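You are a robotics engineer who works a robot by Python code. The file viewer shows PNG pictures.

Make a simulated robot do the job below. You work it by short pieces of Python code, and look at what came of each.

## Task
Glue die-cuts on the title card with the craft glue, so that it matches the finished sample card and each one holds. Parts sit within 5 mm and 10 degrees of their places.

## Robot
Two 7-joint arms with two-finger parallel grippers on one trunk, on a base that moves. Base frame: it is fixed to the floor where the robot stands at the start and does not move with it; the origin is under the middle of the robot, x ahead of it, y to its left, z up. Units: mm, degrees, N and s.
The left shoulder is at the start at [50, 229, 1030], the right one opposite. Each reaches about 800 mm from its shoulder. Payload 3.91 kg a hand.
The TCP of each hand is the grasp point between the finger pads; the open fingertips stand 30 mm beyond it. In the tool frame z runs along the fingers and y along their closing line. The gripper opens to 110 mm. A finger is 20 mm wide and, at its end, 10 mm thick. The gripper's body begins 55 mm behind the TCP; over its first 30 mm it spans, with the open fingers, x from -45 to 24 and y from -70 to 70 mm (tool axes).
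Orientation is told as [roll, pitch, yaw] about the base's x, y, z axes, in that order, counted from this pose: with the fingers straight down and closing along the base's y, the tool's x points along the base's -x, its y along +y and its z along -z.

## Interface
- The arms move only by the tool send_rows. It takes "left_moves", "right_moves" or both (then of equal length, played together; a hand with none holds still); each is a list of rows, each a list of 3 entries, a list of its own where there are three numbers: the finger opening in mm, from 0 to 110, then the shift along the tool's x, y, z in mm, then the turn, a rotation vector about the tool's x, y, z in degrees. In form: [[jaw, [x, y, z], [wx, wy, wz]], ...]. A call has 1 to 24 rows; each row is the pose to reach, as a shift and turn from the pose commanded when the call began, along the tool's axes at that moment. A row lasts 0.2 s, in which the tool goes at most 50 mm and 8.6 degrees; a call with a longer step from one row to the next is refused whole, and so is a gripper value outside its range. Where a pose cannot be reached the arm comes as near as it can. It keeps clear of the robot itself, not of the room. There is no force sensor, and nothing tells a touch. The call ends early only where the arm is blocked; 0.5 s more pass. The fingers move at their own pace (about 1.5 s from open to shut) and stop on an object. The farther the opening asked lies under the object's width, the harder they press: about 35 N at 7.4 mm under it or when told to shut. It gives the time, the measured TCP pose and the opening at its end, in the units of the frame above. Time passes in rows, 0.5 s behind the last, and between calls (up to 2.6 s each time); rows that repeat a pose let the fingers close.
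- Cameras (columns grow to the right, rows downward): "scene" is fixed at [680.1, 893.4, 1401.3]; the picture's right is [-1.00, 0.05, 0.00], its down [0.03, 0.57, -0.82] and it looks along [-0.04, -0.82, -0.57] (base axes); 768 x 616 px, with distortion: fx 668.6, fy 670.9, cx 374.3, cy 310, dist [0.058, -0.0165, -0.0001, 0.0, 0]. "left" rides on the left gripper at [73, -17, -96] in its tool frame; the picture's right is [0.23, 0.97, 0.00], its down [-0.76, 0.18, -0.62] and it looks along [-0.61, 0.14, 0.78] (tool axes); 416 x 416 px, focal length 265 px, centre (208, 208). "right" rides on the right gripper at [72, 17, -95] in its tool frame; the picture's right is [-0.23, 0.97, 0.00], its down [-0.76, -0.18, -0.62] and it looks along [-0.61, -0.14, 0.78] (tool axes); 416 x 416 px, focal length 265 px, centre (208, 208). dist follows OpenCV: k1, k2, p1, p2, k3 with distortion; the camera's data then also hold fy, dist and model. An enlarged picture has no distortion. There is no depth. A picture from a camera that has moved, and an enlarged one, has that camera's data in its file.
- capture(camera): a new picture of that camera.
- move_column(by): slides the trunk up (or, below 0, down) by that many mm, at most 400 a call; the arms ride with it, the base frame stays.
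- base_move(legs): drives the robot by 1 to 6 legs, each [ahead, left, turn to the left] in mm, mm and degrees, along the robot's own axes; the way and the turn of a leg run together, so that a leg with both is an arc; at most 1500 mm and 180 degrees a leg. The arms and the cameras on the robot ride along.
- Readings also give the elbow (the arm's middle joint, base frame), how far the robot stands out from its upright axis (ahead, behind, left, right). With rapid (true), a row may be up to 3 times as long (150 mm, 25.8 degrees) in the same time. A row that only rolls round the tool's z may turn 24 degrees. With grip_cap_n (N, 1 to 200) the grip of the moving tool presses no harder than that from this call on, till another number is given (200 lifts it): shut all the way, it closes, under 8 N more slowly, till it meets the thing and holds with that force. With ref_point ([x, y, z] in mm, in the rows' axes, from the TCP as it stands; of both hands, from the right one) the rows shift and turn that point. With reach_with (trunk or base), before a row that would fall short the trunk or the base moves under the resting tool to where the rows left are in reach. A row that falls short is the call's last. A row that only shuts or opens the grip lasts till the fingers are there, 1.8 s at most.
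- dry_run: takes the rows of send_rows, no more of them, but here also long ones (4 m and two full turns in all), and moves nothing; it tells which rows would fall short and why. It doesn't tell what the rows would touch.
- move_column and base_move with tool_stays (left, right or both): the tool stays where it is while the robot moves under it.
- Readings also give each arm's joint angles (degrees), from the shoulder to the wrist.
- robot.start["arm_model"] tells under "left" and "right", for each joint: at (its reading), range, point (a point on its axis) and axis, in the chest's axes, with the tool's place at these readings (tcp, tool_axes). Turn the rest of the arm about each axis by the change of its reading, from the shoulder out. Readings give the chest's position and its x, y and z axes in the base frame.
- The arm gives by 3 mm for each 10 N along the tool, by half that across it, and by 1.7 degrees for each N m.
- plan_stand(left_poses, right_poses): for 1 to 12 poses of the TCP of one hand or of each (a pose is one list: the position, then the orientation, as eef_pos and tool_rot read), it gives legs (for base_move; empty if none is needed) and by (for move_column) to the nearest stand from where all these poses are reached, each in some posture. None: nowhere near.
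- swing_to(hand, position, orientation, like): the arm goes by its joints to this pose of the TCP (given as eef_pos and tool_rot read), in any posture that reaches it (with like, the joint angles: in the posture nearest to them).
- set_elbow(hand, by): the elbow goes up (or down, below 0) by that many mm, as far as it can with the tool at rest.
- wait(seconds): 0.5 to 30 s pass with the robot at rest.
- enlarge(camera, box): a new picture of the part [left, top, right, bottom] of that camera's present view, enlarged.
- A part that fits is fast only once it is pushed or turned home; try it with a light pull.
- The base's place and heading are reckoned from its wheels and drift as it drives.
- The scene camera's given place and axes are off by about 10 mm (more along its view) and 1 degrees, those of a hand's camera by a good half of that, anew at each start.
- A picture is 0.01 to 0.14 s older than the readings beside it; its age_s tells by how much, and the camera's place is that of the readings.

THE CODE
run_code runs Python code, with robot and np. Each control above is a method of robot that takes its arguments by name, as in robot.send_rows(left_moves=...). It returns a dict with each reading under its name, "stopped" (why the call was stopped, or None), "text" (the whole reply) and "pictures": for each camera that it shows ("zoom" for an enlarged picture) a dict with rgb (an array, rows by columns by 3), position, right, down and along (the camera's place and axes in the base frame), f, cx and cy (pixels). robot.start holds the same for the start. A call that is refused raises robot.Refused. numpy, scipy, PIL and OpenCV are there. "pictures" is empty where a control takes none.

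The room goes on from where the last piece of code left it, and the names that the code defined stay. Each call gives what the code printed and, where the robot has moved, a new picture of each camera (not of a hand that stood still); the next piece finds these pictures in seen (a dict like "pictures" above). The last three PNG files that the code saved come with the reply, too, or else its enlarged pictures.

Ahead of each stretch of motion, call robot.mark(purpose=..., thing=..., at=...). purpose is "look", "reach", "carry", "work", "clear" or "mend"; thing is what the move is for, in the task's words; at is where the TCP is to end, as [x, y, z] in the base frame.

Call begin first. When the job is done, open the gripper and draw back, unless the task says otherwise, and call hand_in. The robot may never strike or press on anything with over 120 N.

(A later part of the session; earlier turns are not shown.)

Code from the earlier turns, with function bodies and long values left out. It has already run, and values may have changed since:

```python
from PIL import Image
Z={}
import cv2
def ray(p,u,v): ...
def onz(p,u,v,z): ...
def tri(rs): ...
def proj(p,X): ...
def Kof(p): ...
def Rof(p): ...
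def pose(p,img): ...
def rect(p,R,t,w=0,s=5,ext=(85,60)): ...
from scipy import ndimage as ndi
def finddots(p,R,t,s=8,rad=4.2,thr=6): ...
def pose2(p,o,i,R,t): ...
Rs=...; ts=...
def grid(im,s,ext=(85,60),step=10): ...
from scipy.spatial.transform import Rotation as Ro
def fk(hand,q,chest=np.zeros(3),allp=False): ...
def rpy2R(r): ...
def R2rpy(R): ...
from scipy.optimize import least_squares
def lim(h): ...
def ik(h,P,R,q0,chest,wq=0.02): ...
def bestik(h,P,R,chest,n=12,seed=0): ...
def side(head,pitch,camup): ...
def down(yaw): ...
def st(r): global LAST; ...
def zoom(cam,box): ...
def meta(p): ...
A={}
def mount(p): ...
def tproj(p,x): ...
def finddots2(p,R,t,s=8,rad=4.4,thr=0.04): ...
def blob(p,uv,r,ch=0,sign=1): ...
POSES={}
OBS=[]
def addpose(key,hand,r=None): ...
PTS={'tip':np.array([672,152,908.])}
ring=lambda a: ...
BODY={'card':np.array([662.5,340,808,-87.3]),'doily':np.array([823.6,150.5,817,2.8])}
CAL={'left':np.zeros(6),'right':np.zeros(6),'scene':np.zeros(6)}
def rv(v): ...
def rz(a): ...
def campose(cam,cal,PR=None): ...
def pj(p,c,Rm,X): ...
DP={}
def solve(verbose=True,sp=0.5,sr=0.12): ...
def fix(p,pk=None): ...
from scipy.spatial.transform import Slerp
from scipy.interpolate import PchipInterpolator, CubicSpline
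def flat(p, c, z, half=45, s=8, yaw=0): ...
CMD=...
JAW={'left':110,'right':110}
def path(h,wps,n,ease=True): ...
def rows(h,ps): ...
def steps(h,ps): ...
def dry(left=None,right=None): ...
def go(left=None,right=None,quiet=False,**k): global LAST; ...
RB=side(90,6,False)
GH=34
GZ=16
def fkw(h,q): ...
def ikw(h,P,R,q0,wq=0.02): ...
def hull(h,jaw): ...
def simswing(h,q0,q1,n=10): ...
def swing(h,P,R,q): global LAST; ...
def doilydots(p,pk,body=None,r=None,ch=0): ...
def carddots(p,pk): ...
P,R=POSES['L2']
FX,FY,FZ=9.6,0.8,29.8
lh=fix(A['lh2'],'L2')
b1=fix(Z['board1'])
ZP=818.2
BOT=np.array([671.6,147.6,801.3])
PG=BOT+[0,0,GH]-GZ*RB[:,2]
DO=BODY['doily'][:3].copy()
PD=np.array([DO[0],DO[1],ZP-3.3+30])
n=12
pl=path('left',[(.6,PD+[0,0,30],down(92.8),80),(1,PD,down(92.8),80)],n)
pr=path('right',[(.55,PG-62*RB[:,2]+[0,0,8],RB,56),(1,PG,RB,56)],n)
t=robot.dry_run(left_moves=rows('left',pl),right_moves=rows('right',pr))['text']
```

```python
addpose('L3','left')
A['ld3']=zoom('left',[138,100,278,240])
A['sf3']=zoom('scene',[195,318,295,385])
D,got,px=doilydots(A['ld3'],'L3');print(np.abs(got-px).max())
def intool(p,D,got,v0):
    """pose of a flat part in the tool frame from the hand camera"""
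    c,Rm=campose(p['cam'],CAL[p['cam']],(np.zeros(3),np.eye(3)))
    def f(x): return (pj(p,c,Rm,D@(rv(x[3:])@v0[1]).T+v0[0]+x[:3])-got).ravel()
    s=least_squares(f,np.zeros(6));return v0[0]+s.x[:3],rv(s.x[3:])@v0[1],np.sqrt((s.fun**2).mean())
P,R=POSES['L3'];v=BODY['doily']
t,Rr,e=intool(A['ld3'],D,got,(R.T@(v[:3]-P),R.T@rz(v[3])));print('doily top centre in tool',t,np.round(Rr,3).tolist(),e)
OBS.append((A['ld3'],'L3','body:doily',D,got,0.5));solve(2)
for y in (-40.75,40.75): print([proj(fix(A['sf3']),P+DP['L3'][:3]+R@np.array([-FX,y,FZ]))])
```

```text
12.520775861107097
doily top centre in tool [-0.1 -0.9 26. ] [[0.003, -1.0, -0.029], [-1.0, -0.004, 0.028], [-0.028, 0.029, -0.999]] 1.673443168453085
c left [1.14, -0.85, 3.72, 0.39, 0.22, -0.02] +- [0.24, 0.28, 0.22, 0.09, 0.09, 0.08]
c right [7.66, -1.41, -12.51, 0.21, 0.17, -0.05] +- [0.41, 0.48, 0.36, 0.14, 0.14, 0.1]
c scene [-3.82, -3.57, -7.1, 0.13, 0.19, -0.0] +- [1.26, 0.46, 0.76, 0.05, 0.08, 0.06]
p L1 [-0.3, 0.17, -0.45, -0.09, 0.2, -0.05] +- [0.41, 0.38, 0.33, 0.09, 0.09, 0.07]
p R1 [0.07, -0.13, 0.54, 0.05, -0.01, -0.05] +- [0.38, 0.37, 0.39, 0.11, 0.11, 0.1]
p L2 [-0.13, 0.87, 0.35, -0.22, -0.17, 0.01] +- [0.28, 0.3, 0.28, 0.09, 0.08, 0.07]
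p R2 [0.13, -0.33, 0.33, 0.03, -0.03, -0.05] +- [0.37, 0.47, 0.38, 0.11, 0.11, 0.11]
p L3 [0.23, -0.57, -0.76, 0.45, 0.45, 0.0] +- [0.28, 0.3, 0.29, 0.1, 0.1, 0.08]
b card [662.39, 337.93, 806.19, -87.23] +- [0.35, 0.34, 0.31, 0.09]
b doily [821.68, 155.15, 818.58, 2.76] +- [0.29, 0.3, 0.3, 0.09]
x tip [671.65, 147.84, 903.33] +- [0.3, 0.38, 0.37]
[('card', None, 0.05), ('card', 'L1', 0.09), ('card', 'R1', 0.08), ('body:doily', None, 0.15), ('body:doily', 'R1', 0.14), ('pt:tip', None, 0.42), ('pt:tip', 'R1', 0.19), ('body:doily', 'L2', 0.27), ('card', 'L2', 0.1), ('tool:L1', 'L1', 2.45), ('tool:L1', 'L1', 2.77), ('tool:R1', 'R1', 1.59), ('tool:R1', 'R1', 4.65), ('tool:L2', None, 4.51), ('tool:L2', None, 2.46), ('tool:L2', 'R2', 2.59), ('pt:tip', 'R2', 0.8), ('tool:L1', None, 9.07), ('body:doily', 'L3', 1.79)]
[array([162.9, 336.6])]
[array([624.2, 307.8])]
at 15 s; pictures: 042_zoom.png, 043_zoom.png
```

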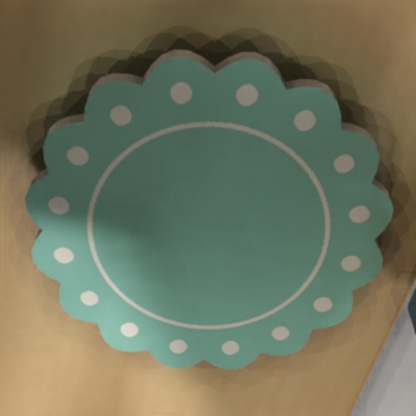

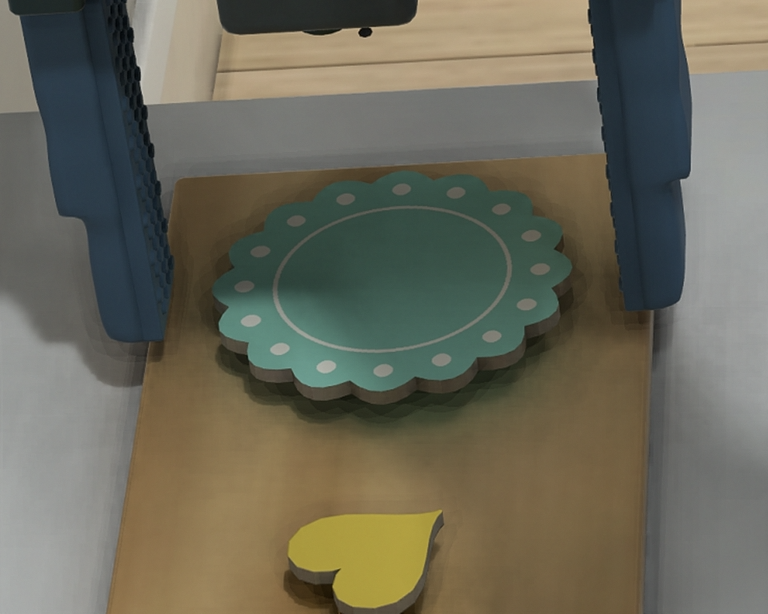

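```python
def doilydots(p,pk,body=None):
    q=fix(p,pk);v=BODY['doily'] if body is None else body;a=np.radians(22.5*np.arange(16));D=ring(a);X=D@rz(v[3]).T+v[:3]
    px=np.array([proj(q,x) for x in X]);r=int(0.42*np.linalg.norm(np.diff(px,axis=0),axis=1).min())
    im=ndi.gaussian_filter(p['rgb'].astype(float),(.8,.8,0));rat=im[...,0]/(im[...,1]+1)
    lab,n=ndi.label(rat>0.88);got=[];ok=[]
    for uv in px:
        x,y=np.round(uv).astype(int)
        l=lab[y,x] if 0<=y<lab.shape[0] and 0<=x<lab.shape[1] else 0
        m=lab==l
        if l and m.sum()<3.2*r*r: got.append(np.array(ndi.center_of_mass(m))[::-1]);ok.append(True)
        else: ok.append(False)
    ok=np.array(ok);return D[ok],np.array(got),px[ok]
OBS.pop();DP['L3'][:]=0;solve(0)
D,got,px=doilydots(A['ld3'],'L3');print(len(D),np.abs(got-px).max())
OBS.append((A['ld3'],'L3','body:doily',D,got,0.5))
OBS.append((A['sf3'],None,'tool:L3',np.array([[-FX,-40.75,FZ],[-FX,40.75,FZ]]),np.array([[162,341],[624,310.]]),2))
solve(2)
P,R=POSES['L3'];v=BODY['doily']
t,Rr,e=intool(A['ld3'],D,got,(R.T@(v[:3]-P),R.T@rz(v[3])));print('doily top centre in tool',t,np.round(Rr,3).tolist(),e)
```

```text
13 7.171768572248794
c left [0.53, -0.2, 3.25, 0.04, 0.36, 0.09] +- [0.24, 0.27, 0.21, 0.09, 0.09, 0.08]
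c right [7.74, -1.45, -12.48, 0.25, 0.14, -0.03] +- [0.41, 0.48, 0.36, 0.14, 0.14, 0.1]
c scene [-4.3, -3.69, -7.22, 0.12, 0.21, 0.01] +- [1.26, 0.46, 0.76, 0.05, 0.08, 0.06]
p L1 [-0.03, 0.2, -0.48, 0.04, 0.03, -0.05] +- [0.41, 0.38, 0.33, 0.09, 0.09, 0.07]
p R1 [0.0, -0.21, 0.54, 0.04, 0.0, -0.04] +- [0.38, 0.37, 0.39, 0.11, 0.11, 0.1]
p L2 [-0.09, 0.67, 0.55, 0.04, 0.03, 0.05] +- [0.28, 0.3, 0.28, 0.09, 0.08, 0.07]
p R2 [0.07, -0.35, 0.45, 0.05, -0.04, -0.05] +- [0.37, 0.47, 0.38, 0.11, 0.11, 0.11]
p L3 [0.06, -0.32, -1.05, 0.03, 0.02, 0.03] +- [0.28, 0.3, 0.28, 0.11, 0.1, 0.08]
b card [662.23, 337.7, 806.23, -87.2] +- [0.35, 0.33, 0.3, 0.09]
b doily [821.58, 155.07, 818.74, 2.79] +- [0.29, 0.3, 0.29, 0.09]
x tip [671.57, 147.68, 903.46] +- [0.3, 0.38, 0.37]
[('card', None, 0.05), ('card', 'L1', 0.07), ('card', 'R1', 0.08), ('body:doily', None, 0.15), ('body:doily', 'R1', 0.14), ('pt:tip', None, 0.42), ('pt:tip', 'R1', 0.22), ('body:doily', 'L2', 0.25), ('card', 'L2', 0.09), ('tool:L1', 'L1', 1.6), ('tool:L1', 'L1', 2.61), ('tool:R1', 'R1', 1.68), ('tool:R1', 'R1', 4.65), ('tool:L2', None, 3.5), ('tool:L2', None, 0.35), ('tool:L2', 'R2', 2.88), ('pt:tip', 'R2', 0.89), ('tool:L1', None, 7.81), ('body:doily', 'L3', 0.19), ('tool:L3', None, 1.06)]
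doily top centre in tool [-0.2 -0.8 26.1] [[0.001, -1.0, -0.003], [-1.0, -0.001, 0.004], [-0.004, 0.003, -1.0]] 0.16818219199008455
at 15 s; pictures: none, as the robot has not moved
```

```python
def hold(h,jaw,n=1): return [(CMD[h][0],CMD[h][1],jaw)]*n
robot.mark(purpose='reach',thing='craft glue and doily die-cut',at=PG.tolist())
r=go(hold('left',0),hold('right',0),grip_cap_n=5)
print(r['text'])
```

```text
t 16.8 left [820.9, 155.2, 845.9] [0.2, 0.0, 92.8] err [-0.7  0.3  1. ] [-0.01, 0.2, 0.0] open 63.6 ('q', [94.5, 6.8, -97.1, 64.6, -82.9, 86.1, -29.5], 'elb', [646.3, 398.0, 1053.0], 'chest', [283.2, 153.2, 1031.4])
t 16.8 right [671.1, 131.7, 838.0] [-1.1, -84.1, 91.4] err [-0.5  0.   1. ] [0.1, -0.11, 0.31] open 29.2 ('q', [52.4, 49.9, -76.9, 110.0, -27.6, 31.3, 86.0], 'elb', [502.9, -300.5, 903.5], 'chest', [283.2, 153.2, 1031.4])
t: 16.8
left_eef_pos: [820.9, 155.2, 845.9]
left_tool_rot: [0.2, 0.0, 92.8]
left_opening: 63.6
left_joint angles: [94.5, 6.8, -97.1, 64.6, -82.9, 86.1, -29.5]
left_elbow: [646.3, 398.0, 1053.0]
right_eef_pos: [671.1, 131.7, 838.0]
right_tool_rot: [-1.1, -84.1, 91.4]
right_opening: 29.2
right_joint angles: [52.4, 49.9, -76.9, 110.0, -27.6, 31.3, 86.0]
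right_elbow: [502.9, -300.5, 903.5]
left joints allow a turn about the tool's z of: [140.0, -200.0]
right joints allow a turn about the tool's z of: [150.0, -290.0]
trunk travel left (down, up): [-250.0, 253.0]
robot x, y, heading: [280.5, 153.9, -0.8]
stands out: [595.0, 295.0, 312.0, 519.0]
chest position: [283.2, 153.2, 1031.4]
chest axes: [[1.0, -0.0074, 0.0], [0.0074, 1.0, 0.0], [0.0, 0.0, 1.0]]
at 17 s; pictures: scene, right, left
```

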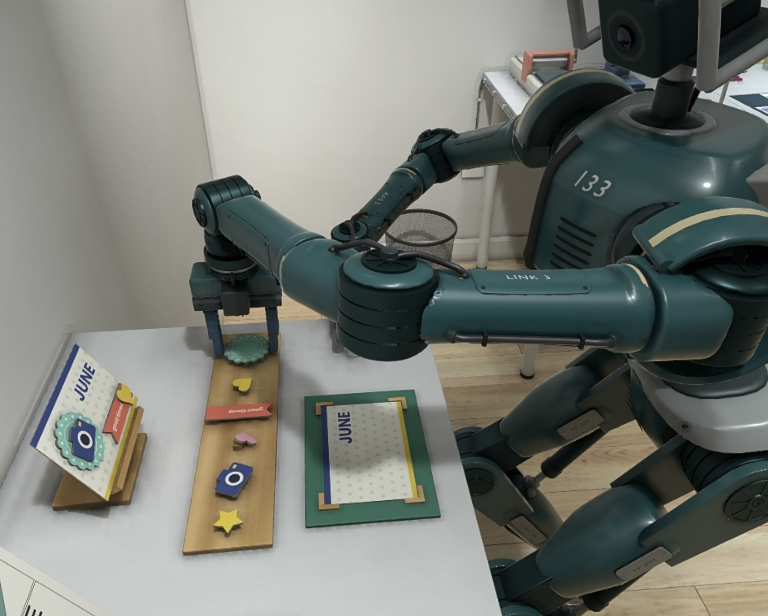

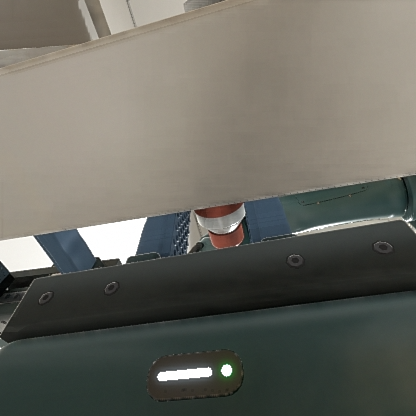

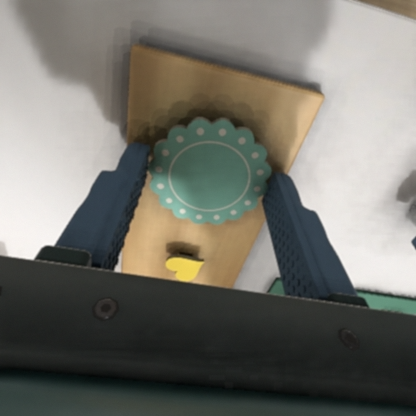

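```python
TIP=RB.T@(PTS['tip']-PG);print('tip in tool',TIP)
def card(u,v,w=0):
    b=BODY['card'];return b[:3]+rz(b[3])@np.array([u,v,w],float)
CY=BODY['card'][3]+90;ZC=BODY['card'][2];ZP=BODY['doily'][2]-0.2
def gR(head,pitch,roll): return side(head,pitch,False)@rv([0,0,roll])
RG=gR(55,5,-180)
def tipat(X,R=RG): return np.array(X)-R@TIP
PH=tipat(card(-36.6,4.2,14));print(PH,card(-36.6,4.2))
n=24
w=np.r_[0,0.5,np.ones(20),0.7,0.35];s=np.cumsum(w)/w.sum()
k=np.arange(1,n+1)
Pp=PchipInterpolator([0,1,4,8,16,21,24],np.array([PG,PG+[0,0,12],PG+[0,0,78],[668,150,945],[662,285,935],PH+[-1,-8,18],PH]))(k)
pr=[(Pp[i],gR(90-35*s[i],6-s[i],-180*s[i]),0) for i in range(n)]
PW=np.array([795,385,915.])
Pl=PchipInterpolator([0,1,4,10,14,24],np.array([PD,PD+[0,0,8],PD+[0,12,55],[803,335,915],PW,PW]))(k)
pl=[(p,down(92.8),0) for p in Pl]
for P,R,j in pr[::2]:
    Hh=hull('right',30)@R.T+P;on=Hh[Hh[:,1]>55]
    print(P,'low over table',on[:,2].min().round(),'tip',P+R@TIP,'xmax',Hh[:,0].max().round())
dry(pl,pr)
```

```text
tip in tool [-67.8   0.    9. ]
[662.9 372.  888.6] [664.6 374.5 806.2]
[671.6 131.7 849. ] low over table 831.0 tip [671.6 147.7 915.5] xmax 742.0
[671.6 131.7 896.1] low over table 863.0 tip [657.5 148.  961. ] xmax 743.0
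[671.2 133.3 926.1] low over table 877.0 tip [639.7 151.4 984. ] xmax 738.0
[669.  143.3 942.5] low over table 881.0 tip [623.  164.4 988.4] xmax 726.0
[667.1 159.2 944.8] low over table 877.0 tip [610.8 183.6 974.9] xmax 729.0
[665.2 189.2 943.4] low over table 876.0 tip [603.6 216.7 954.9] xmax 730.0
[663.4 228.  940.7] low over table 872.0 tip [602.1 257.3 932.7] xmax 725.0
[662.2 267.5 937.1] low over table 861.0 tip [606.6 296.8 910.1] xmax 719.0
[662.  302.9 931.6] low over table 854.0 tip [616.7 329.7 887.8] xmax 706.0
[661.9 340.9 919.7] low over table 849.0 tip [630.6 362.2 862.8] xmax 699.0
[661.9 364.  906.6] low over table 848.0 tip [646.6 377.2 841.2] xmax 701.0
[662.4 370.9 894.6] low over table 851.0 tip [661.3 375.3 826.4] xmax 701.0
[('left', array([36.5,  0. ])), ('right', array([25.9,  8.4]))]
every row is in reach
at 17 s; pictures: scene
```

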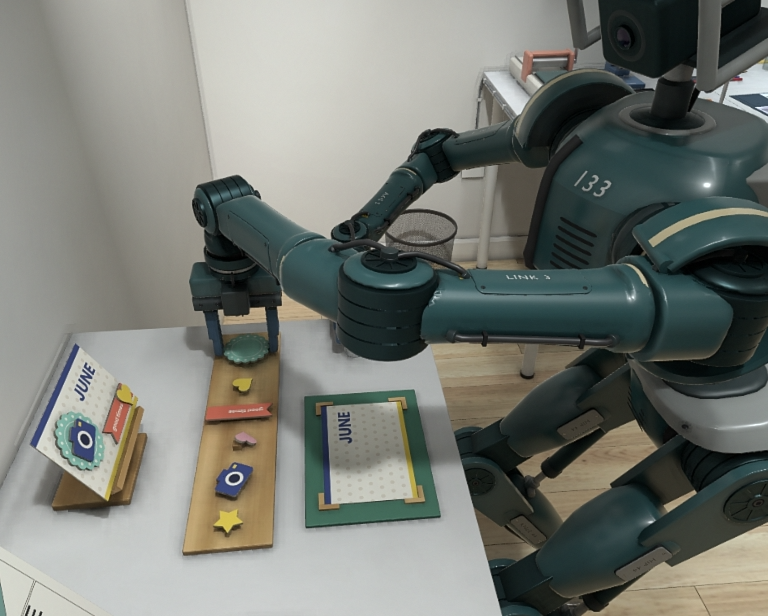

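```python
robot.mark(purpose='carry',thing='craft glue and doily die-cut',at=PH.tolist())
r=go(pl,pr)
```

```text
t 22.2 left [794.4, 384.1, 916.5] [0.2, 0.0, 92.8] err [-0.6 -0.9  1.5] [-0.01, 0.2, 0.0] open 63.6 ('q', [104.3, 43.5, -96.8, 87.9, -79.7, 93.6, -42.6], 'elb', [571.0, 578.0, 1085.5], 'chest', [283.3, 153.8, 1028.4])
t 22.2 right [662.5, 372.3, 887.9] [-0.2, 85.2, -125.1] err [-0.4  0.3 -0.7] [0.17, -0.1, 0.1] open 29.2 ('q', [107.6, -12.4, -126.2, 108.8, -13.3, -63.2, -44.0], 'elb', [619.1, 5.4, 1104.2], 'chest', [283.3, 153.8, 1028.4])
at 22 s; pictures: scene, right, left
```

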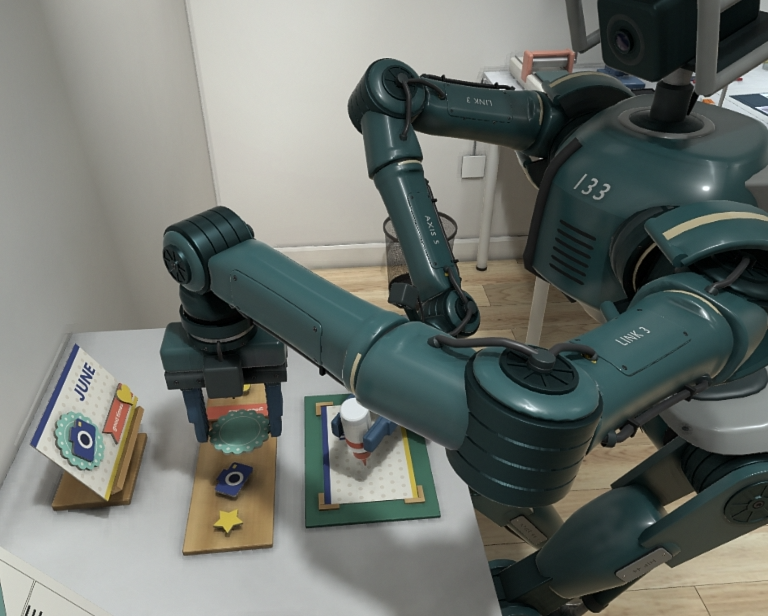

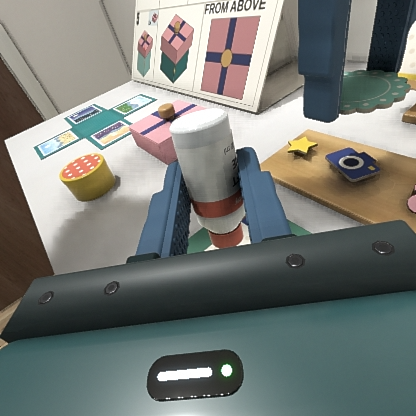

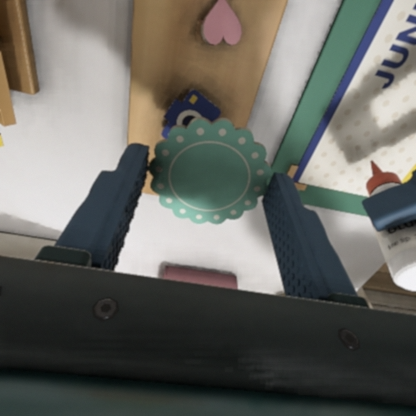

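```python
def addcmd(key,h): POSES[key]=(0.75*CMD[h][0]+0.25*np.array(LAST[h+'_eef_pos']),CMD[h][1].copy())
addcmd('L4','left')
A['st4']=zoom('scene',[320,425,410,497])
A['lt4']=zoom('left',[335,120,415,200])
A['lc4']=zoom('left',[286,60,416,190])
X=CMD['right'][0]+CMD['right'][1]@TIP
o,i=carddots(A['lc4'],'L4');print(len(o))
if len(o)>4: OBS.append((A['lc4'],'L4','card',o,i,0.8))
solve(1)
print(X,proj(fix(A['st4']),X),proj(fix(A['lt4'],'L4'),X))
```

```text
20
c left [0.54, -0.24, 3.25, 0.05, 0.34, 0.06] +- [0.23, 0.25, 0.2, 0.08, 0.09, 0.08]
c right [7.72, -1.4, -12.47, 0.25, 0.16, -0.04] +- [0.41, 0.47, 0.36, 0.14, 0.14, 0.1]
c scene [-3.75, -3.51, -7.25, 0.12, 0.18, -0.01] +- [1.12, 0.43, 0.76, 0.05, 0.07, 0.05]
b card [662.43, 337.89, 806.21, -87.24] +- [0.29, 0.31, 0.28, 0.08]
b doily [821.67, 155.14, 818.72, 2.75] +- [0.28, 0.28, 0.28, 0.08]
x tip [671.64, 147.83, 903.44] +- [0.29, 0.36, 0.36]
[('card', None, 0.05), ('card', 'L1', 0.08), ('card', 'R1', 0.08), ('body:doily', None, 0.15), ('body:doily', 'R1', 0.14), ('pt:tip', None, 0.39), ('pt:tip', 'R1', 0.21), ('body:doily', 'L2', 0.25), ('card', 'L2', 0.09), ('tool:L1', 'L1', 1.58), ('tool:L1', 'L1', 2.74), ('tool:R1', 'R1', 1.62), ('tool:R1', 'R1', 4.66), ('tool:L2', None, 3.55), ('tool:L2', None, 0.54), ('tool:L2', 'R2', 2.9), ('pt:tip', 'R2', 0.84), ('tool:L1', None, 8.45), ('body:doily', 'L3', 0.19), ('tool:L3', None, 1.04), ('card', 'L4', 0.13)]
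[664.6 374.5 820.2] [384.5 335.8] [192.8 208.6]
at 22 s; pictures: 050_zoom.png, 051_zoom.png, 052_zoom.png
```

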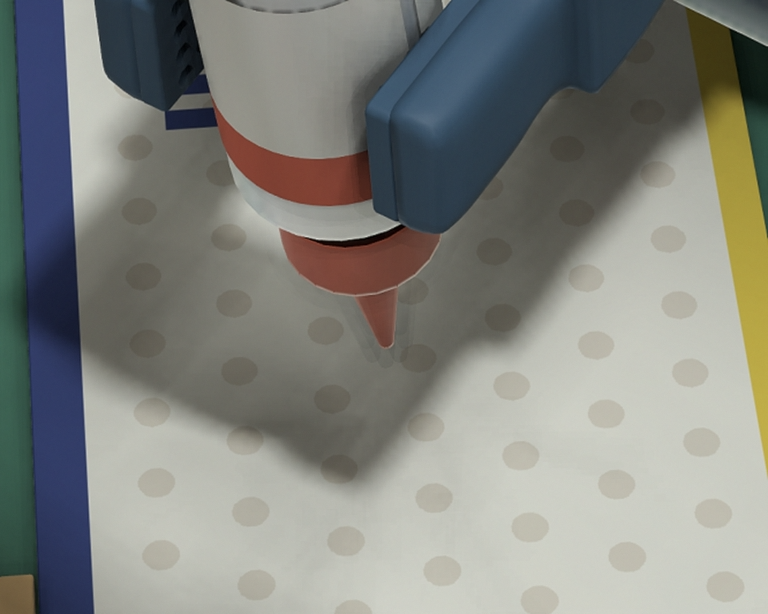

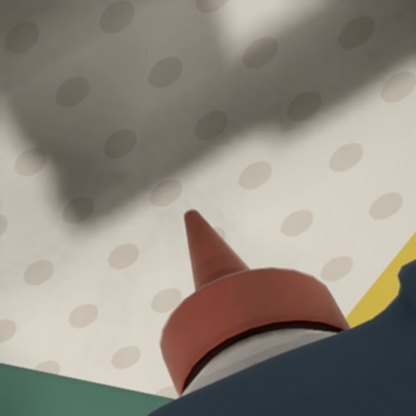

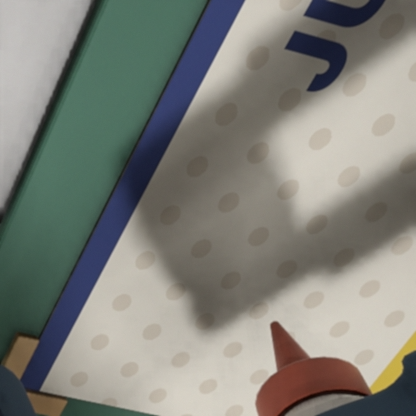

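```python
X,e=tri([ray(fix(A['st4']),386.5,342),ray(fix(A['lt4'],'L4'),191.5,214)]);print(X,e)
TIP0=TIP.copy();TIP=CMD['right'][1].T@(X-CMD['right'][0]);print(TIP)
ZC=BODY['card'][2];CY=BODY['card'][3]+90
Pg=tipat(card(-36.6,4.2,3))
robot.mark(purpose='work',thing='craft glue',at=Pg.tolist())
go(right=path('right',[(1,Pg,RG,0)],3),quiet=True)
go(right=hold('right',0,2),grip_cap_n=15,quiet=True)
go(right=hold('right',0,1),grip_cap_n=5,quiet=True)
A['g1']=zoom('scene',[330,440,400,496]);A['g1l']=zoom('left',[335,120,405,190])
```

```text
[664.3 375.4 820.2] [np.float64(0.12485983488487543), np.float64(0.12485983488498409)]
[-67.8  -0.7   9.5]
t 23.3 right [664.4, 371.3, 878.4] [-1.0, 85.1, -125.8] err [ 1.  -0.   0.8] [0.13, 0.01, 0.2] open 29.2 
t 24.0 right [664.5, 371.3, 877.9] [-1.2, 85.1, -126.1] err [ 1.1 -0.   0.3] [0.14, 0.03, 0.1] open 28.3 
t 24.5 right [664.3, 373.3, 877.3] [-1.2, 85.1, -126.1] err [ 0.9  2.  -0.3] [0.14, 0.03, 0.1] open 29.0
at 25 s; pictures: scene, right, 056_zoom.png, 057_zoom.png
```

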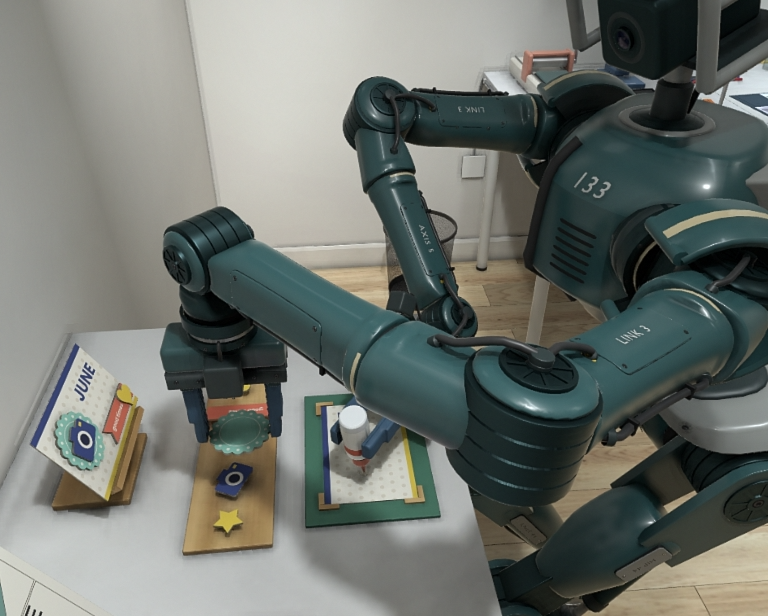

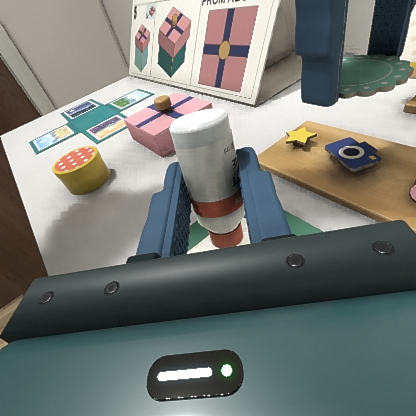

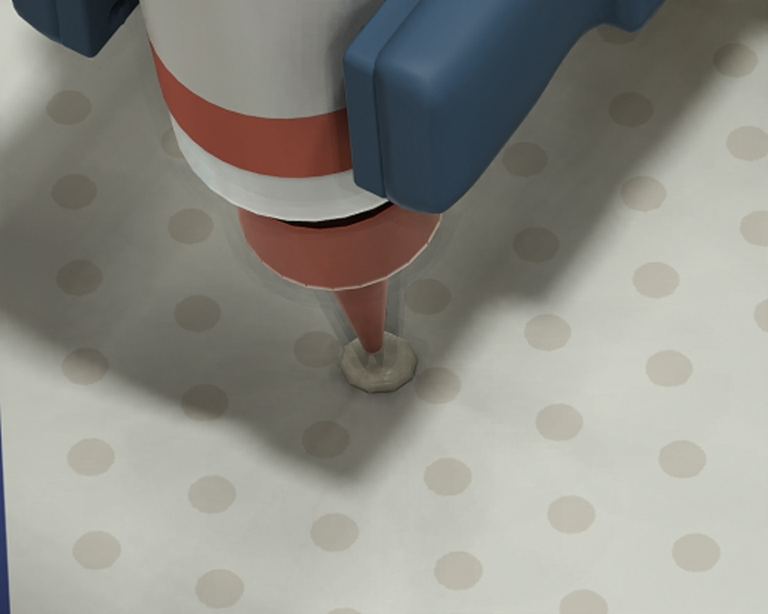

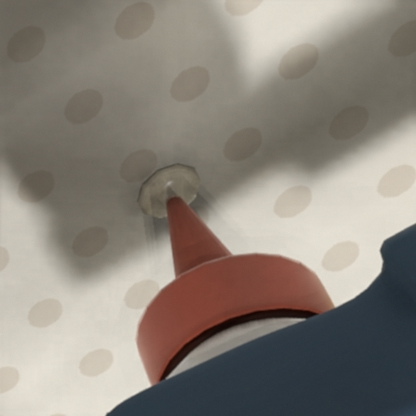

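```python
def hop(X,n=3,up=4):
    P=tipat(X);P0=CMD['right'][0]
    return path('right',[(.5,(P+P0)/2+[0,0,up],RG,0),(1,P,RG,0)],n)
def squeeze(F,n=2):
    go(right=hold('right',0,n),grip_cap_n=F,quiet=True)
    go(right=hold('right',0,1),grip_cap_n=5,quiet=True)
dc=np.array([-36.6,4.2])
def dpos(a,r=16): return card(dc[0]+r*np.cos(np.radians(a)),dc[1]+r*np.sin(np.radians(a)),3)
robot.mark(purpose='work',thing='craft glue',at=tipat(dpos(180)).tolist())
go(right=hop(dpos(180)),quiet=True)
squeeze(12)
A['g2']=zoom('scene',[330,445,400,501]);A['g2l']=zoom('left',[335,125,405,195])
```

```text
t 25.6 right [664.3, 388.5, 877.7] [-1.5, 85.0, -126.3] err [1.6 1.2 0.1] [0.08, 0.11, 0.19] open 29.0 
t 26.0 right [664.4, 388.6, 877.8] [-1.5, 85.0, -126.1] err [1.7 1.3 0.2] [0.08, 0.11, 0.39] open 28.4 
t 26.5 right [664.4, 388.6, 877.6] [-1.5, 85.0, -126.2] err [ 1.7  1.3 -0. ] [0.08, 0.11, 0.29] open 29.1
at 27 s; pictures: scene, right, 062_zoom.png, 063_zoom.png
```

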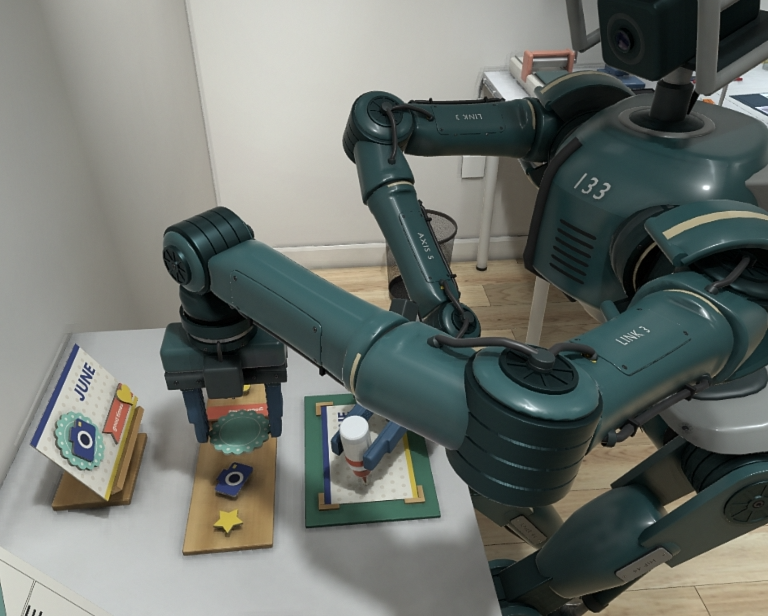

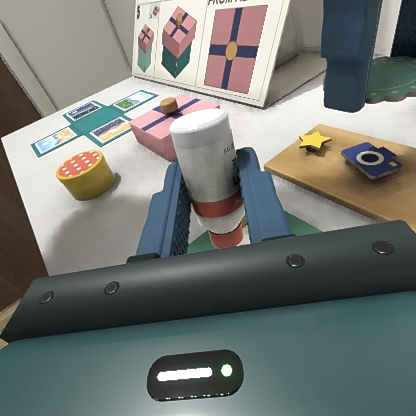

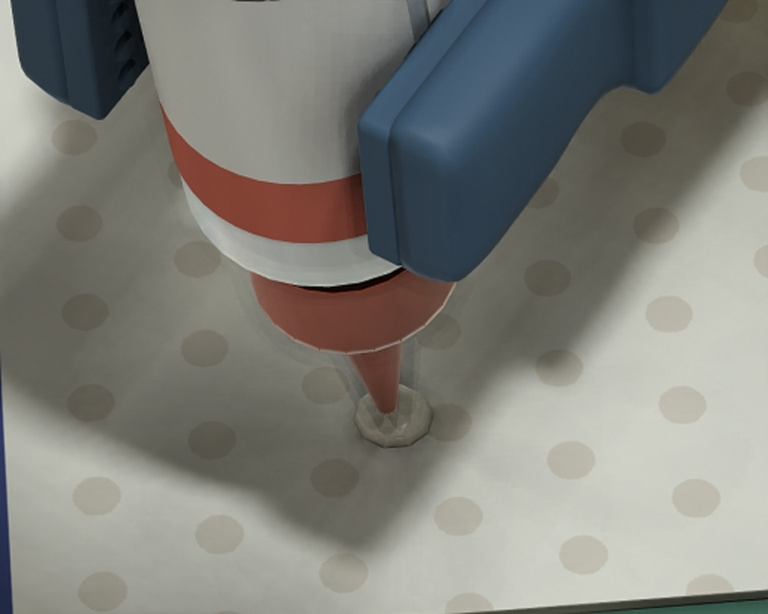

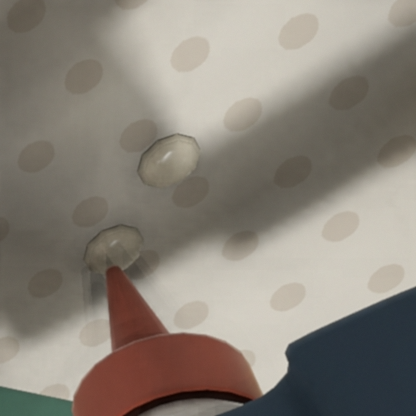

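```python
for a in (60,-60):
    robot.mark(purpose='work',thing='craft glue',at=tipat(dpos(a)).tolist())
    go(right=hop(dpos(a)),quiet=True)
    squeeze(12)
A['g3']=zoom('scene',[325,435,405,499]);A['g3l']=zoom('left',[330,110,416,196])
# doily in the left hand
A['ld5']=zoom('left',[138,100,278,240])
addcmd('L5','left');P,R=POSES['L5'];DP['L5']=np.zeros(6)
vb=np.r_[P+R@np.array([-.2,0,26.1]),2.8]
D,got,px=doilydots(A['ld5'],'L5',vb)
t,Rr,e=intool(A['ld5'],D,got,(R.T@(vb[:3]-P),R.T@rz(vb[3])));print(len(D),'doily top centre in tool',t,np.round(Rr,3).tolist(),e)
del POSES['L5'];del DP['L5']
```

```text
t 27.5 right [678.3, 364.3, 875.7] [-2.1, 85.0, -126.9] err [ 0.6  0.3 -1.9] [0.11, 0.15, 0.19] open 29.1 
t 28.0 right [680.0, 365.3, 875.4] [-1.9, 85.0, -126.8] err [ 2.3  1.3 -2.2] [0.1, 0.13, 0.09] open 28.7 
t 28.5 right [680.0, 365.4, 875.3] [-2.2, 84.9, -127.0] err [ 2.3  1.4 -2.3] [0.03, 0.22, 0.19] open 28.9 
t 29.5 right [649.8, 363.8, 878.7] [-1.8, 85.0, -126.6] err [-0.2  1.2  1.1] [0.09, 0.13, 0.19] open 28.9 
t 30.0 right [649.8, 363.8, 878.5] [-1.9, 84.9, -126.8] err [-0.2  1.2  0.9] [0.02, 0.19, 0.09] open 28.6 
t 30.5 right [649.8, 363.8, 878.4] [-1.8, 84.9, -126.8] err [-0.2  1.2  0.8] [0.01, 0.19, -0.01] open 29.1 
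16 doily top centre in tool [-0.2 -0.1 26. ] [[0.001, -1.0, -0.002], [-1.0, -0.001, 0.003], [-0.003, 0.002, -1.0]] 0.1815865297548161
at 31 s; pictures: scene, right, 071_zoom.png, 072_zoom.png, 073_zoom.png
```

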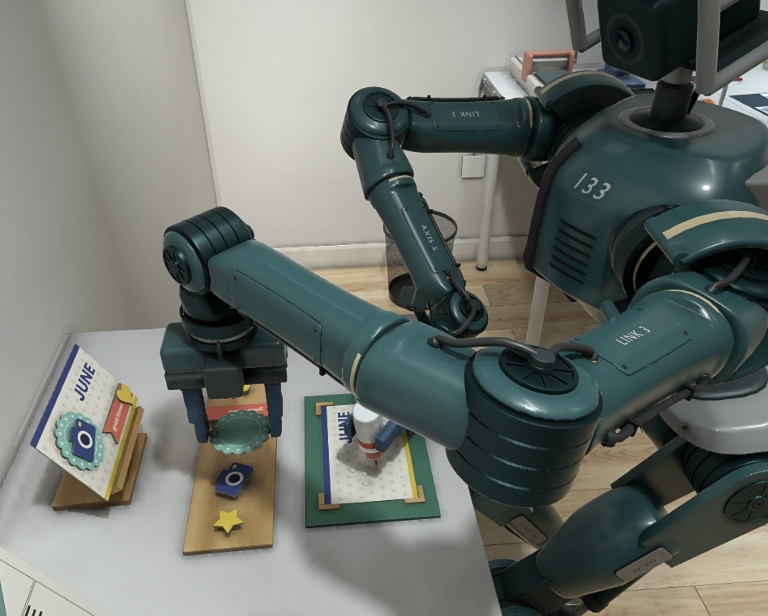

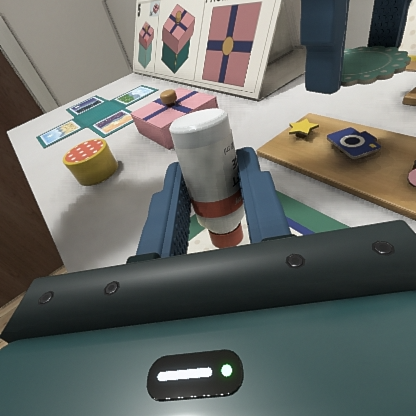

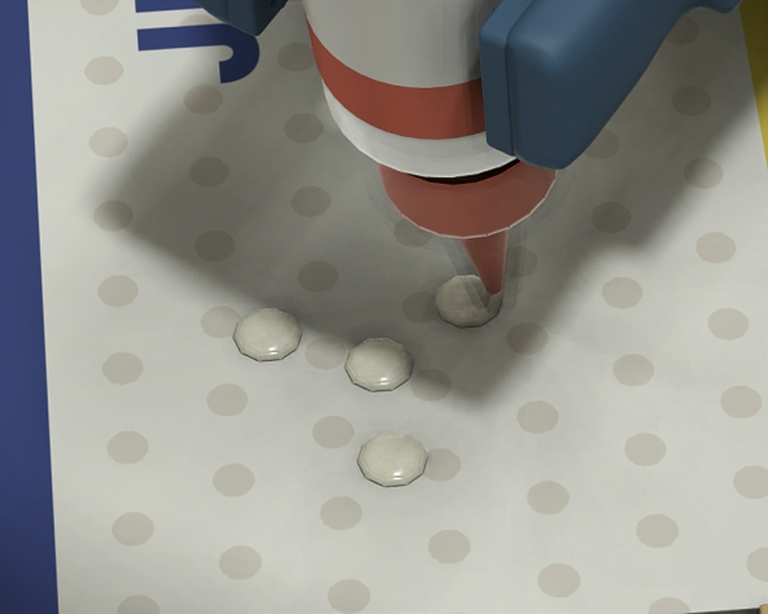

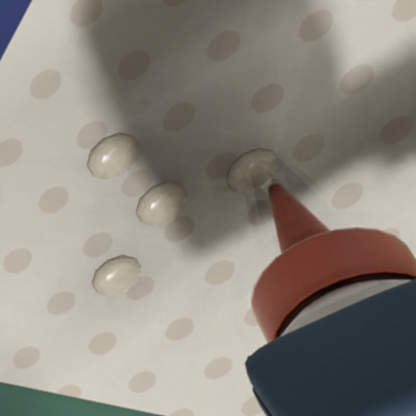

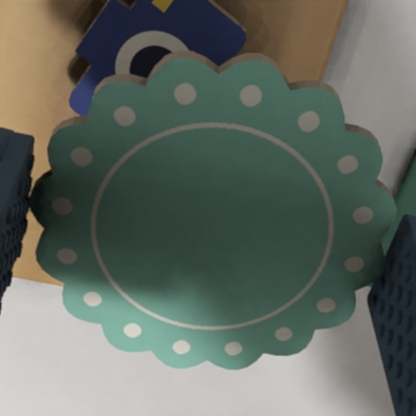

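```python
def uvw(X): b=BODY['card'];return rz(b[3]).T@(np.array(X)-b[:3])
g=fix(A['g3'])
for uv in [(379,365),(392,459),(267,335),(468,301)]: print(uvw(onz(g,*uv,ZC+.3)))
print([uvw(dpos(a)) for a in (180,60,-60)])
X,e=tri([ray(g,493,289),ray(fix(A['g3l'],'L4'),275,187)]);print('tip',uvw(X),e)
X,e=tri([ray(fix(A['g2']),388,407),ray(fix(A['g2l'],'L4'),113,271)]);print('tip2',uvw(X),e)
X,e=tri([ray(fix(A['g1']),373,346),ray(fix(A['g1l'],'L4'),173,202)]);print('tip1',uvw(X),e)
print(LAST['right_joint angles'],LAST['right_elbow'],LAST['chest position'])
```

```text
[-36.8   4.7   0.3]
[-51.1   4.4   0.3]
[-31.   17.6   0.3]
[-28.   -6.6   0.3]
[array([-52.6,   4.2,   3. ]), array([-28.6,  18.1,   3. ]), array([-28.6,  -9.7,   3. ])]
tip [-28.7  -9.7   3.1] [np.float64(0.2526866865366845), np.float64(0.25268668653677234)]
tip2 [-52.6   4.9   3.6] [np.float64(0.15265592152573543), np.float64(0.152655921525798)]
tip1 [-37.    5.2   3.1] [np.float64(0.12384438549705665), np.float64(0.12384438549693523)]
[98.4, -7.1, -122.1, 111.3, -16.4, -63.8, -54.5] [634.3, -26.1, 1065.1] [283.0, 153.7, 1027.4]
at 31 s; pictures: none, as the robot has not moved
```

```python
print(LAST['left_opening'])
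def keyed(h,keys,n):
    """keys: list of (row, P, R, jaw) -> smooth rows; jaw takes the value of the next key"""
    ks=[0]+[k[0] for k in keys];Ps=np.array([CMD[h][0]]+[k[1] for k in keys],float)
    Rr=Ro.from_matrix(np.array([CMD[h][1]]+[k[2] for k in keys]));js=[JAW[h]]+[k[3] for k in keys]
    t=np.minimum(np.arange(1,n+1),ks[-1])
    P=PchipInterpolator(ks,Ps)(t);R=Slerp(ks,Rr)(t).as_matrix()
    return [(P[i],R[i],js[np.searchsorted(ks,t[i])]) for i in range(n)]
RPK=gR(65,5,-180);PPK=tipat([645,165,850],RPK)
P0=CMD['right'][0]
n=17
pr=keyed('right',[(1,P0+[0,0,9],RG,0),(3,P0+[0,-18,36],RG,0),(9,PPK+[0,12,0],gR(64,5,-180),0),(11,PPK,RPK,0)],n)
RD=down(90+CY);T=card(-36.6,4.2);T=T-RD@np.array([-.2,-.1,0]);TD=np.r_[T[:2],ZC+30.3]
pl=keyed('left',[(3,PW+[-3,0,0],down(92.8),0),(8,[725,380,895],RD,0),(12,TD+[0,0,26],RD,0),(15,TD+[0,0,6],RD,0),(17,TD,RD,0)],n)
def safe(left=None,right=None):
    kw={h+'_moves':rows(h,p) for h,p in (('left',left),('right',right)) if p}
    t=robot.dry_run(**kw)['text'];print([(h,np.round(steps(h,p),1)) for h,p in (('left',left),('right',right)) if p],t)
    if 'short' in t: raise RuntimeError('short')
safe(pl,pr)
robot.mark(purpose='carry',thing='doily die-cut',at=TD.tolist())
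r=go(pl,pr)
A['p1']=zoom('scene',[310,425,420,513])
A['p1l']=zoom('left',[118,80,298,260])
```

```text
63.6
[('left', array([21.7,  0. ])), ('right', array([36.8,  1.5]))] every row is in reach
t 34.3 left [664.8, 374.6, 836.2] [0.2, 0.0, 92.8] err [ 0.   0.2 -0.3] [-0.01, 0.2, 0.04] open 63.6 ('q', [97.5, 58.2, -100.2, 122.1, -88.5, 84.8, -23.2], 'elb', [515.5, 636.1, 1055.0], 'chest', [284.6, 154.1, 1033.9])
t 34.3 right [643.9, 161.4, 919.3] [-0.3, 84.6, -115.1] err [-0.3 -0.1  0.9] [-0.35, 0.19, 0.2] open 29.0 ('q', [102.7, 43.0, -127.8, 137.2, -47.6, -34.9, -49.7], 'elb', [565.1, -277.2, 1073.7], 'chest', [284.6, 154.1, 1033.9])
at 34 s; pictures: scene, right, left, 077_zoom.png, 078_zoom.png
```

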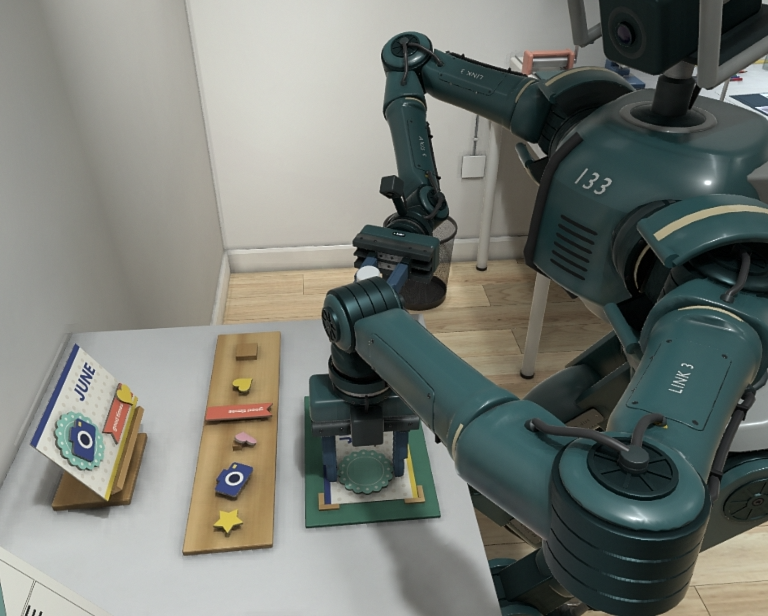

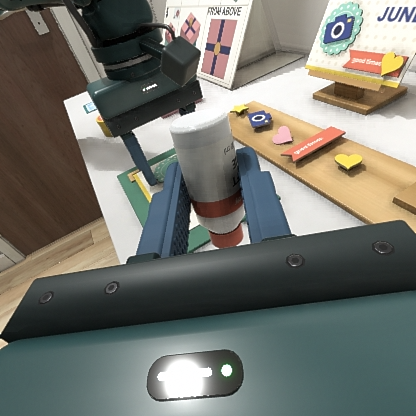

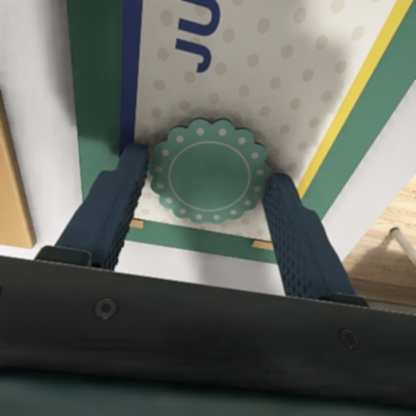

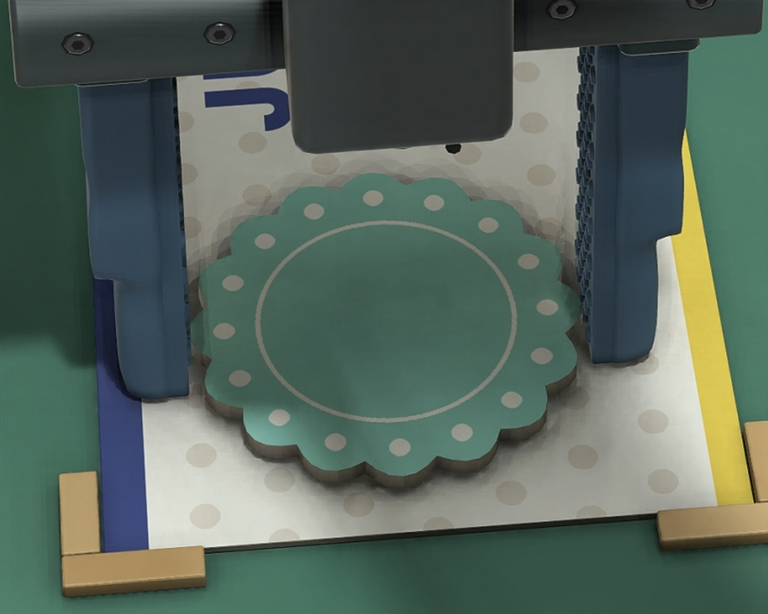

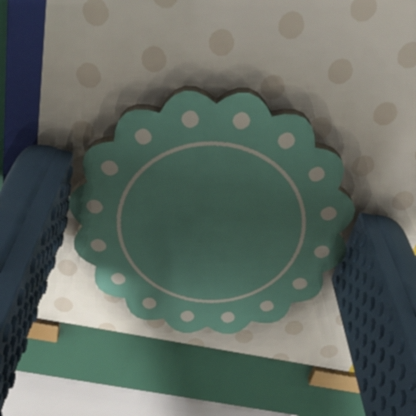

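```python
def fitbody(obs,v0):
    def f(x): return np.concatenate([(np.array([proj(q,X) for X in D@rz(x[3]).T+x[:3]])-got).ravel() for q,D,got in obs])
    s=least_squares(f,np.array(v0,float));return s.x,np.sqrt((s.fun**2).mean())
addcmd('L6','left');DP['L6']=np.zeros(6)
A['p1c']=zoom('left',[130,0,330,200])
o,i=carddots(A['p1c'],'L6');print(len(o));OBS.append((A['p1c'],'L6','card',o,i,0.8));solve(0);print(DP['L6'],BODY['card'],POSES['L6'][0]+DP['L6'][:3],CMD['left'][0])
vb=np.r_[card(-36.6,4.2,4.3),CY]
D1,g1,_=doilydots(A['p1'],None,vb);D2,g2,_=doilydots(A['p1l'],'L6',vb)
x,e=fitbody([(fix(A['p1']),D1,g1),(fix(A['p1l'],'L6'),D2,g2)],vb);print(len(D1),len(D2),uvw(x[:3]),x[3]-CY,e)
```

```text
15
[-0.3  0.2 -0.1  0.   0.   0. ] [662.5 337.9 806.2 -87.3] [664.5 374.7 836.3] [664.8 374.4 836.5]
16 16 [-36.7   3.9   4.2] 0.008311835365685916 0.2838415252311435
at 34 s; pictures: 080_zoom.png
```

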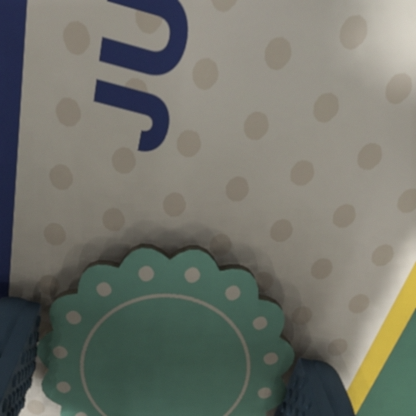

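```python
def release_press(openw,pressw,ztop,Xp=None,depth=3.0,secs=3.6,thing=''):
    P,R=CMD['left'];P=P.copy();Xp=P[:2] if Xp is None else np.array(Xp[:2])
    hi=ztop+30+6
    robot.mark(purpose='work',thing=thing,at=[float(Xp[0]),float(Xp[1]),ztop+30])
    ps=[(P,R,openw),(np.r_[P[:2],(P[2]+hi)/2],R,openw),(np.r_[P[:2],hi],R,openw),(np.r_[(P[:2]+Xp)/2,hi+1],R,pressw),(np.r_[Xp,hi+1],R,pressw)]
    ps+=[(np.r_[Xp,hi+1-.5*i],R,pressw) for i in range(1,1+max(0,int((openw-pressw)/14)-1))]
    go(left=ps,grip_cap_n=10,quiet=True)
    ps=[(np.r_[Xp,ztop+30+d],R,pressw) for d in (2,0,-depth/2,-depth)]
    ps+=[ps[-1]]*int(secs/0.2)
    go(left=ps,quiet=True)
release_press(72,14,ZC+3,thing='doily die-cut')
A['p2']=zoom('scene',[310,425,420,513])
```

```text
t 40.8 left [666.4, 375.1, 845.2] [0.2, 0.0, 92.9] err [1.6 0.7 0.5] [-0.01, 0.2, 0.14] open 14.0 
t 45.2 left [664.6, 374.9, 839.6] [0.1, 0.0, 92.9] err [-0.2  0.5  3.4] [-0.0, 0.1, 0.14] open 14.0
at 45 s; pictures: scene, left, 083_zoom.png
```

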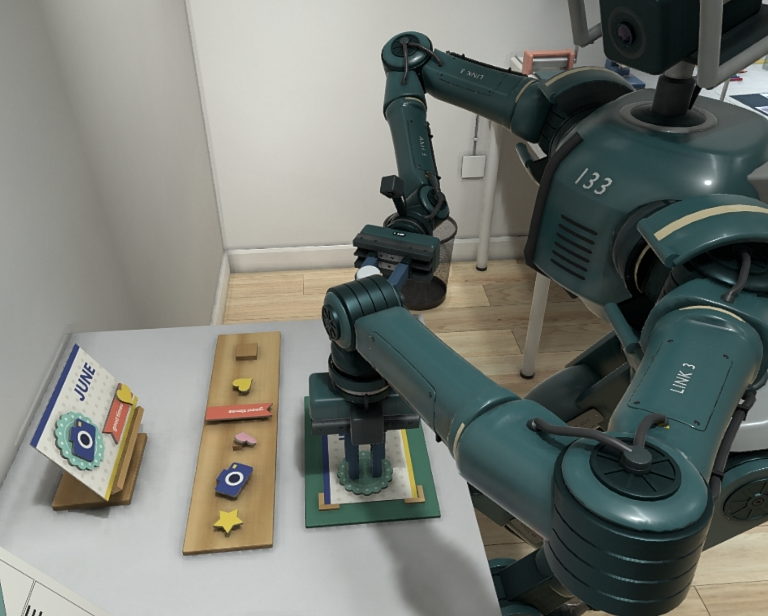

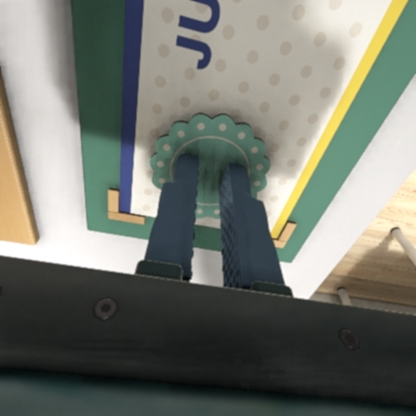

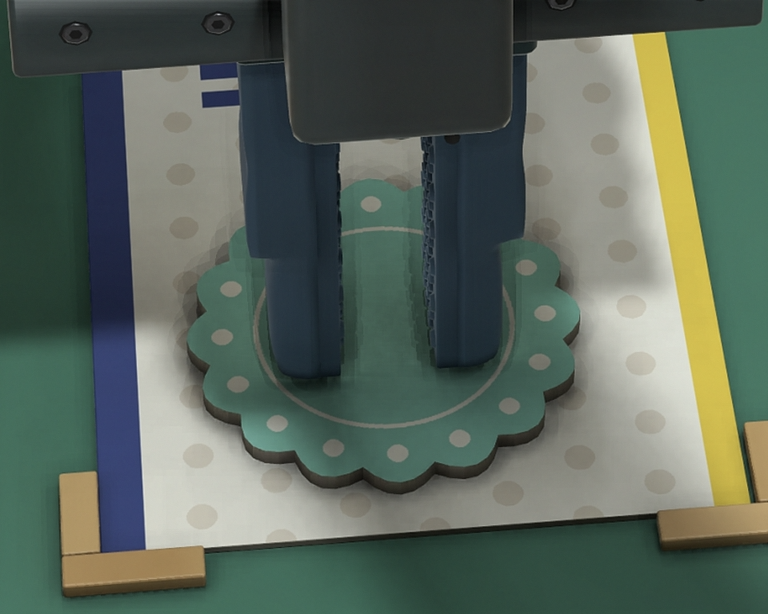

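```python
ZP=BODY['doily'][2]-0.2
lh=fix(A['lh2'],'L2');b1=fix(Z['board1']);b2=fix(Z['board2'])
print('pink tip',tri([ray(b1,399,526),ray(lh,208,344)]),'pink notch',tri([ray(b1,414,567),ray(lh,218,409)]))
BC=np.array([tri([ray(b1,*a),ray(lh,*b)])[0] for a,b in (((230,410),(48,215)),((221,470),(41,282)),((536,451),(348,332)),((538,391),(368,269)))]);print(BC,BC.mean(0))
Bd=np.degrees(np.arctan2(*(BC[0]+BC[1]-BC[2]-BC[3])[[1,0]]));print('banner dir',Bd)
def colmask(im,kind):
    a=ndi.gaussian_filter(im.astype(float),(1,1,0));r,g,b=a[...,0],a[...,1],a[...,2]
    if kind=='yellow': m=(b<0.47*g)&(g>0.8*r)&(r>90)
    if kind=='blue': m=(b>1.35*r)&(b>1.25*g)
    if kind=='red': m=(r>1.55*g)&(r>90)&(b>0.6*g)
    return m
def comp(m,c):
    m=ndi.binary_fill_holes(ndi.binary_opening(m,iterations=1));lab,n=ndi.label(m)
    d=[np.hypot(*(np.array(ndi.center_of_mass(lab==i+1))[::-1]-c)) if (lab==i+1).sum()>2000 else 1e9 for i in range(n)]
    return lab==int(np.argmin(d))+1
# upright templates from the sample, 8 px/mm
def sview(u,v,w,ang,half=32): return rect(Z['sample'],Rs@rz(ang),ts+Rs@np.array([u,v,w]),s=8,ext=(half,half))
hs=sview(57.2,-30,6,-15);cs=sview(-36,2.25,6,15)
hb=flat(b1,[815.2,227.6],ZP,32,yaw=43);hl=flat(lh,[815.2,227.6],ZP,32,yaw=43);cb=flat(b2,[808.6,385],ZP,32,yaw=-22)
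def cross(im):
    im=im.copy();h=im.shape[0]//2
    for d in range(-30,31,10):
        cv2.line(im,(h+8*d,0),(h+8*d,2*h),(255,0,0) if d==0 else (255,200,200),1);cv2.line(im,(0,h+8*d),(2*h,h+8*d),(255,0,0) if d==0 else (255,200,200),1)
    return im
Image.fromarray(np.hstack([cross(hs),cross(hb),cross(hl)])).save('a.png');Image.fromarray(np.hstack([cross(cs),cross(cb)])).save('b.png')
```

```text
pink tip (array([808.7, 309. , 812.5]), [np.float64(0.11654772285313665), np.float64(0.11654772285326902)]) pink notch (array([801.7, 328.3, 817.6]), [np.float64(0.36206019849552246), np.float64(0.36206019849556426)])
[[855.9 270.8 818.6]
 [854.8 293.  818.5]
 [775.1 289.1 817.9]
 [776.4 266.7 817.9]] [815.5 279.9 818.2]
banner dir 2.883459089972164
at 45 s; pictures: a.png, b.png
```

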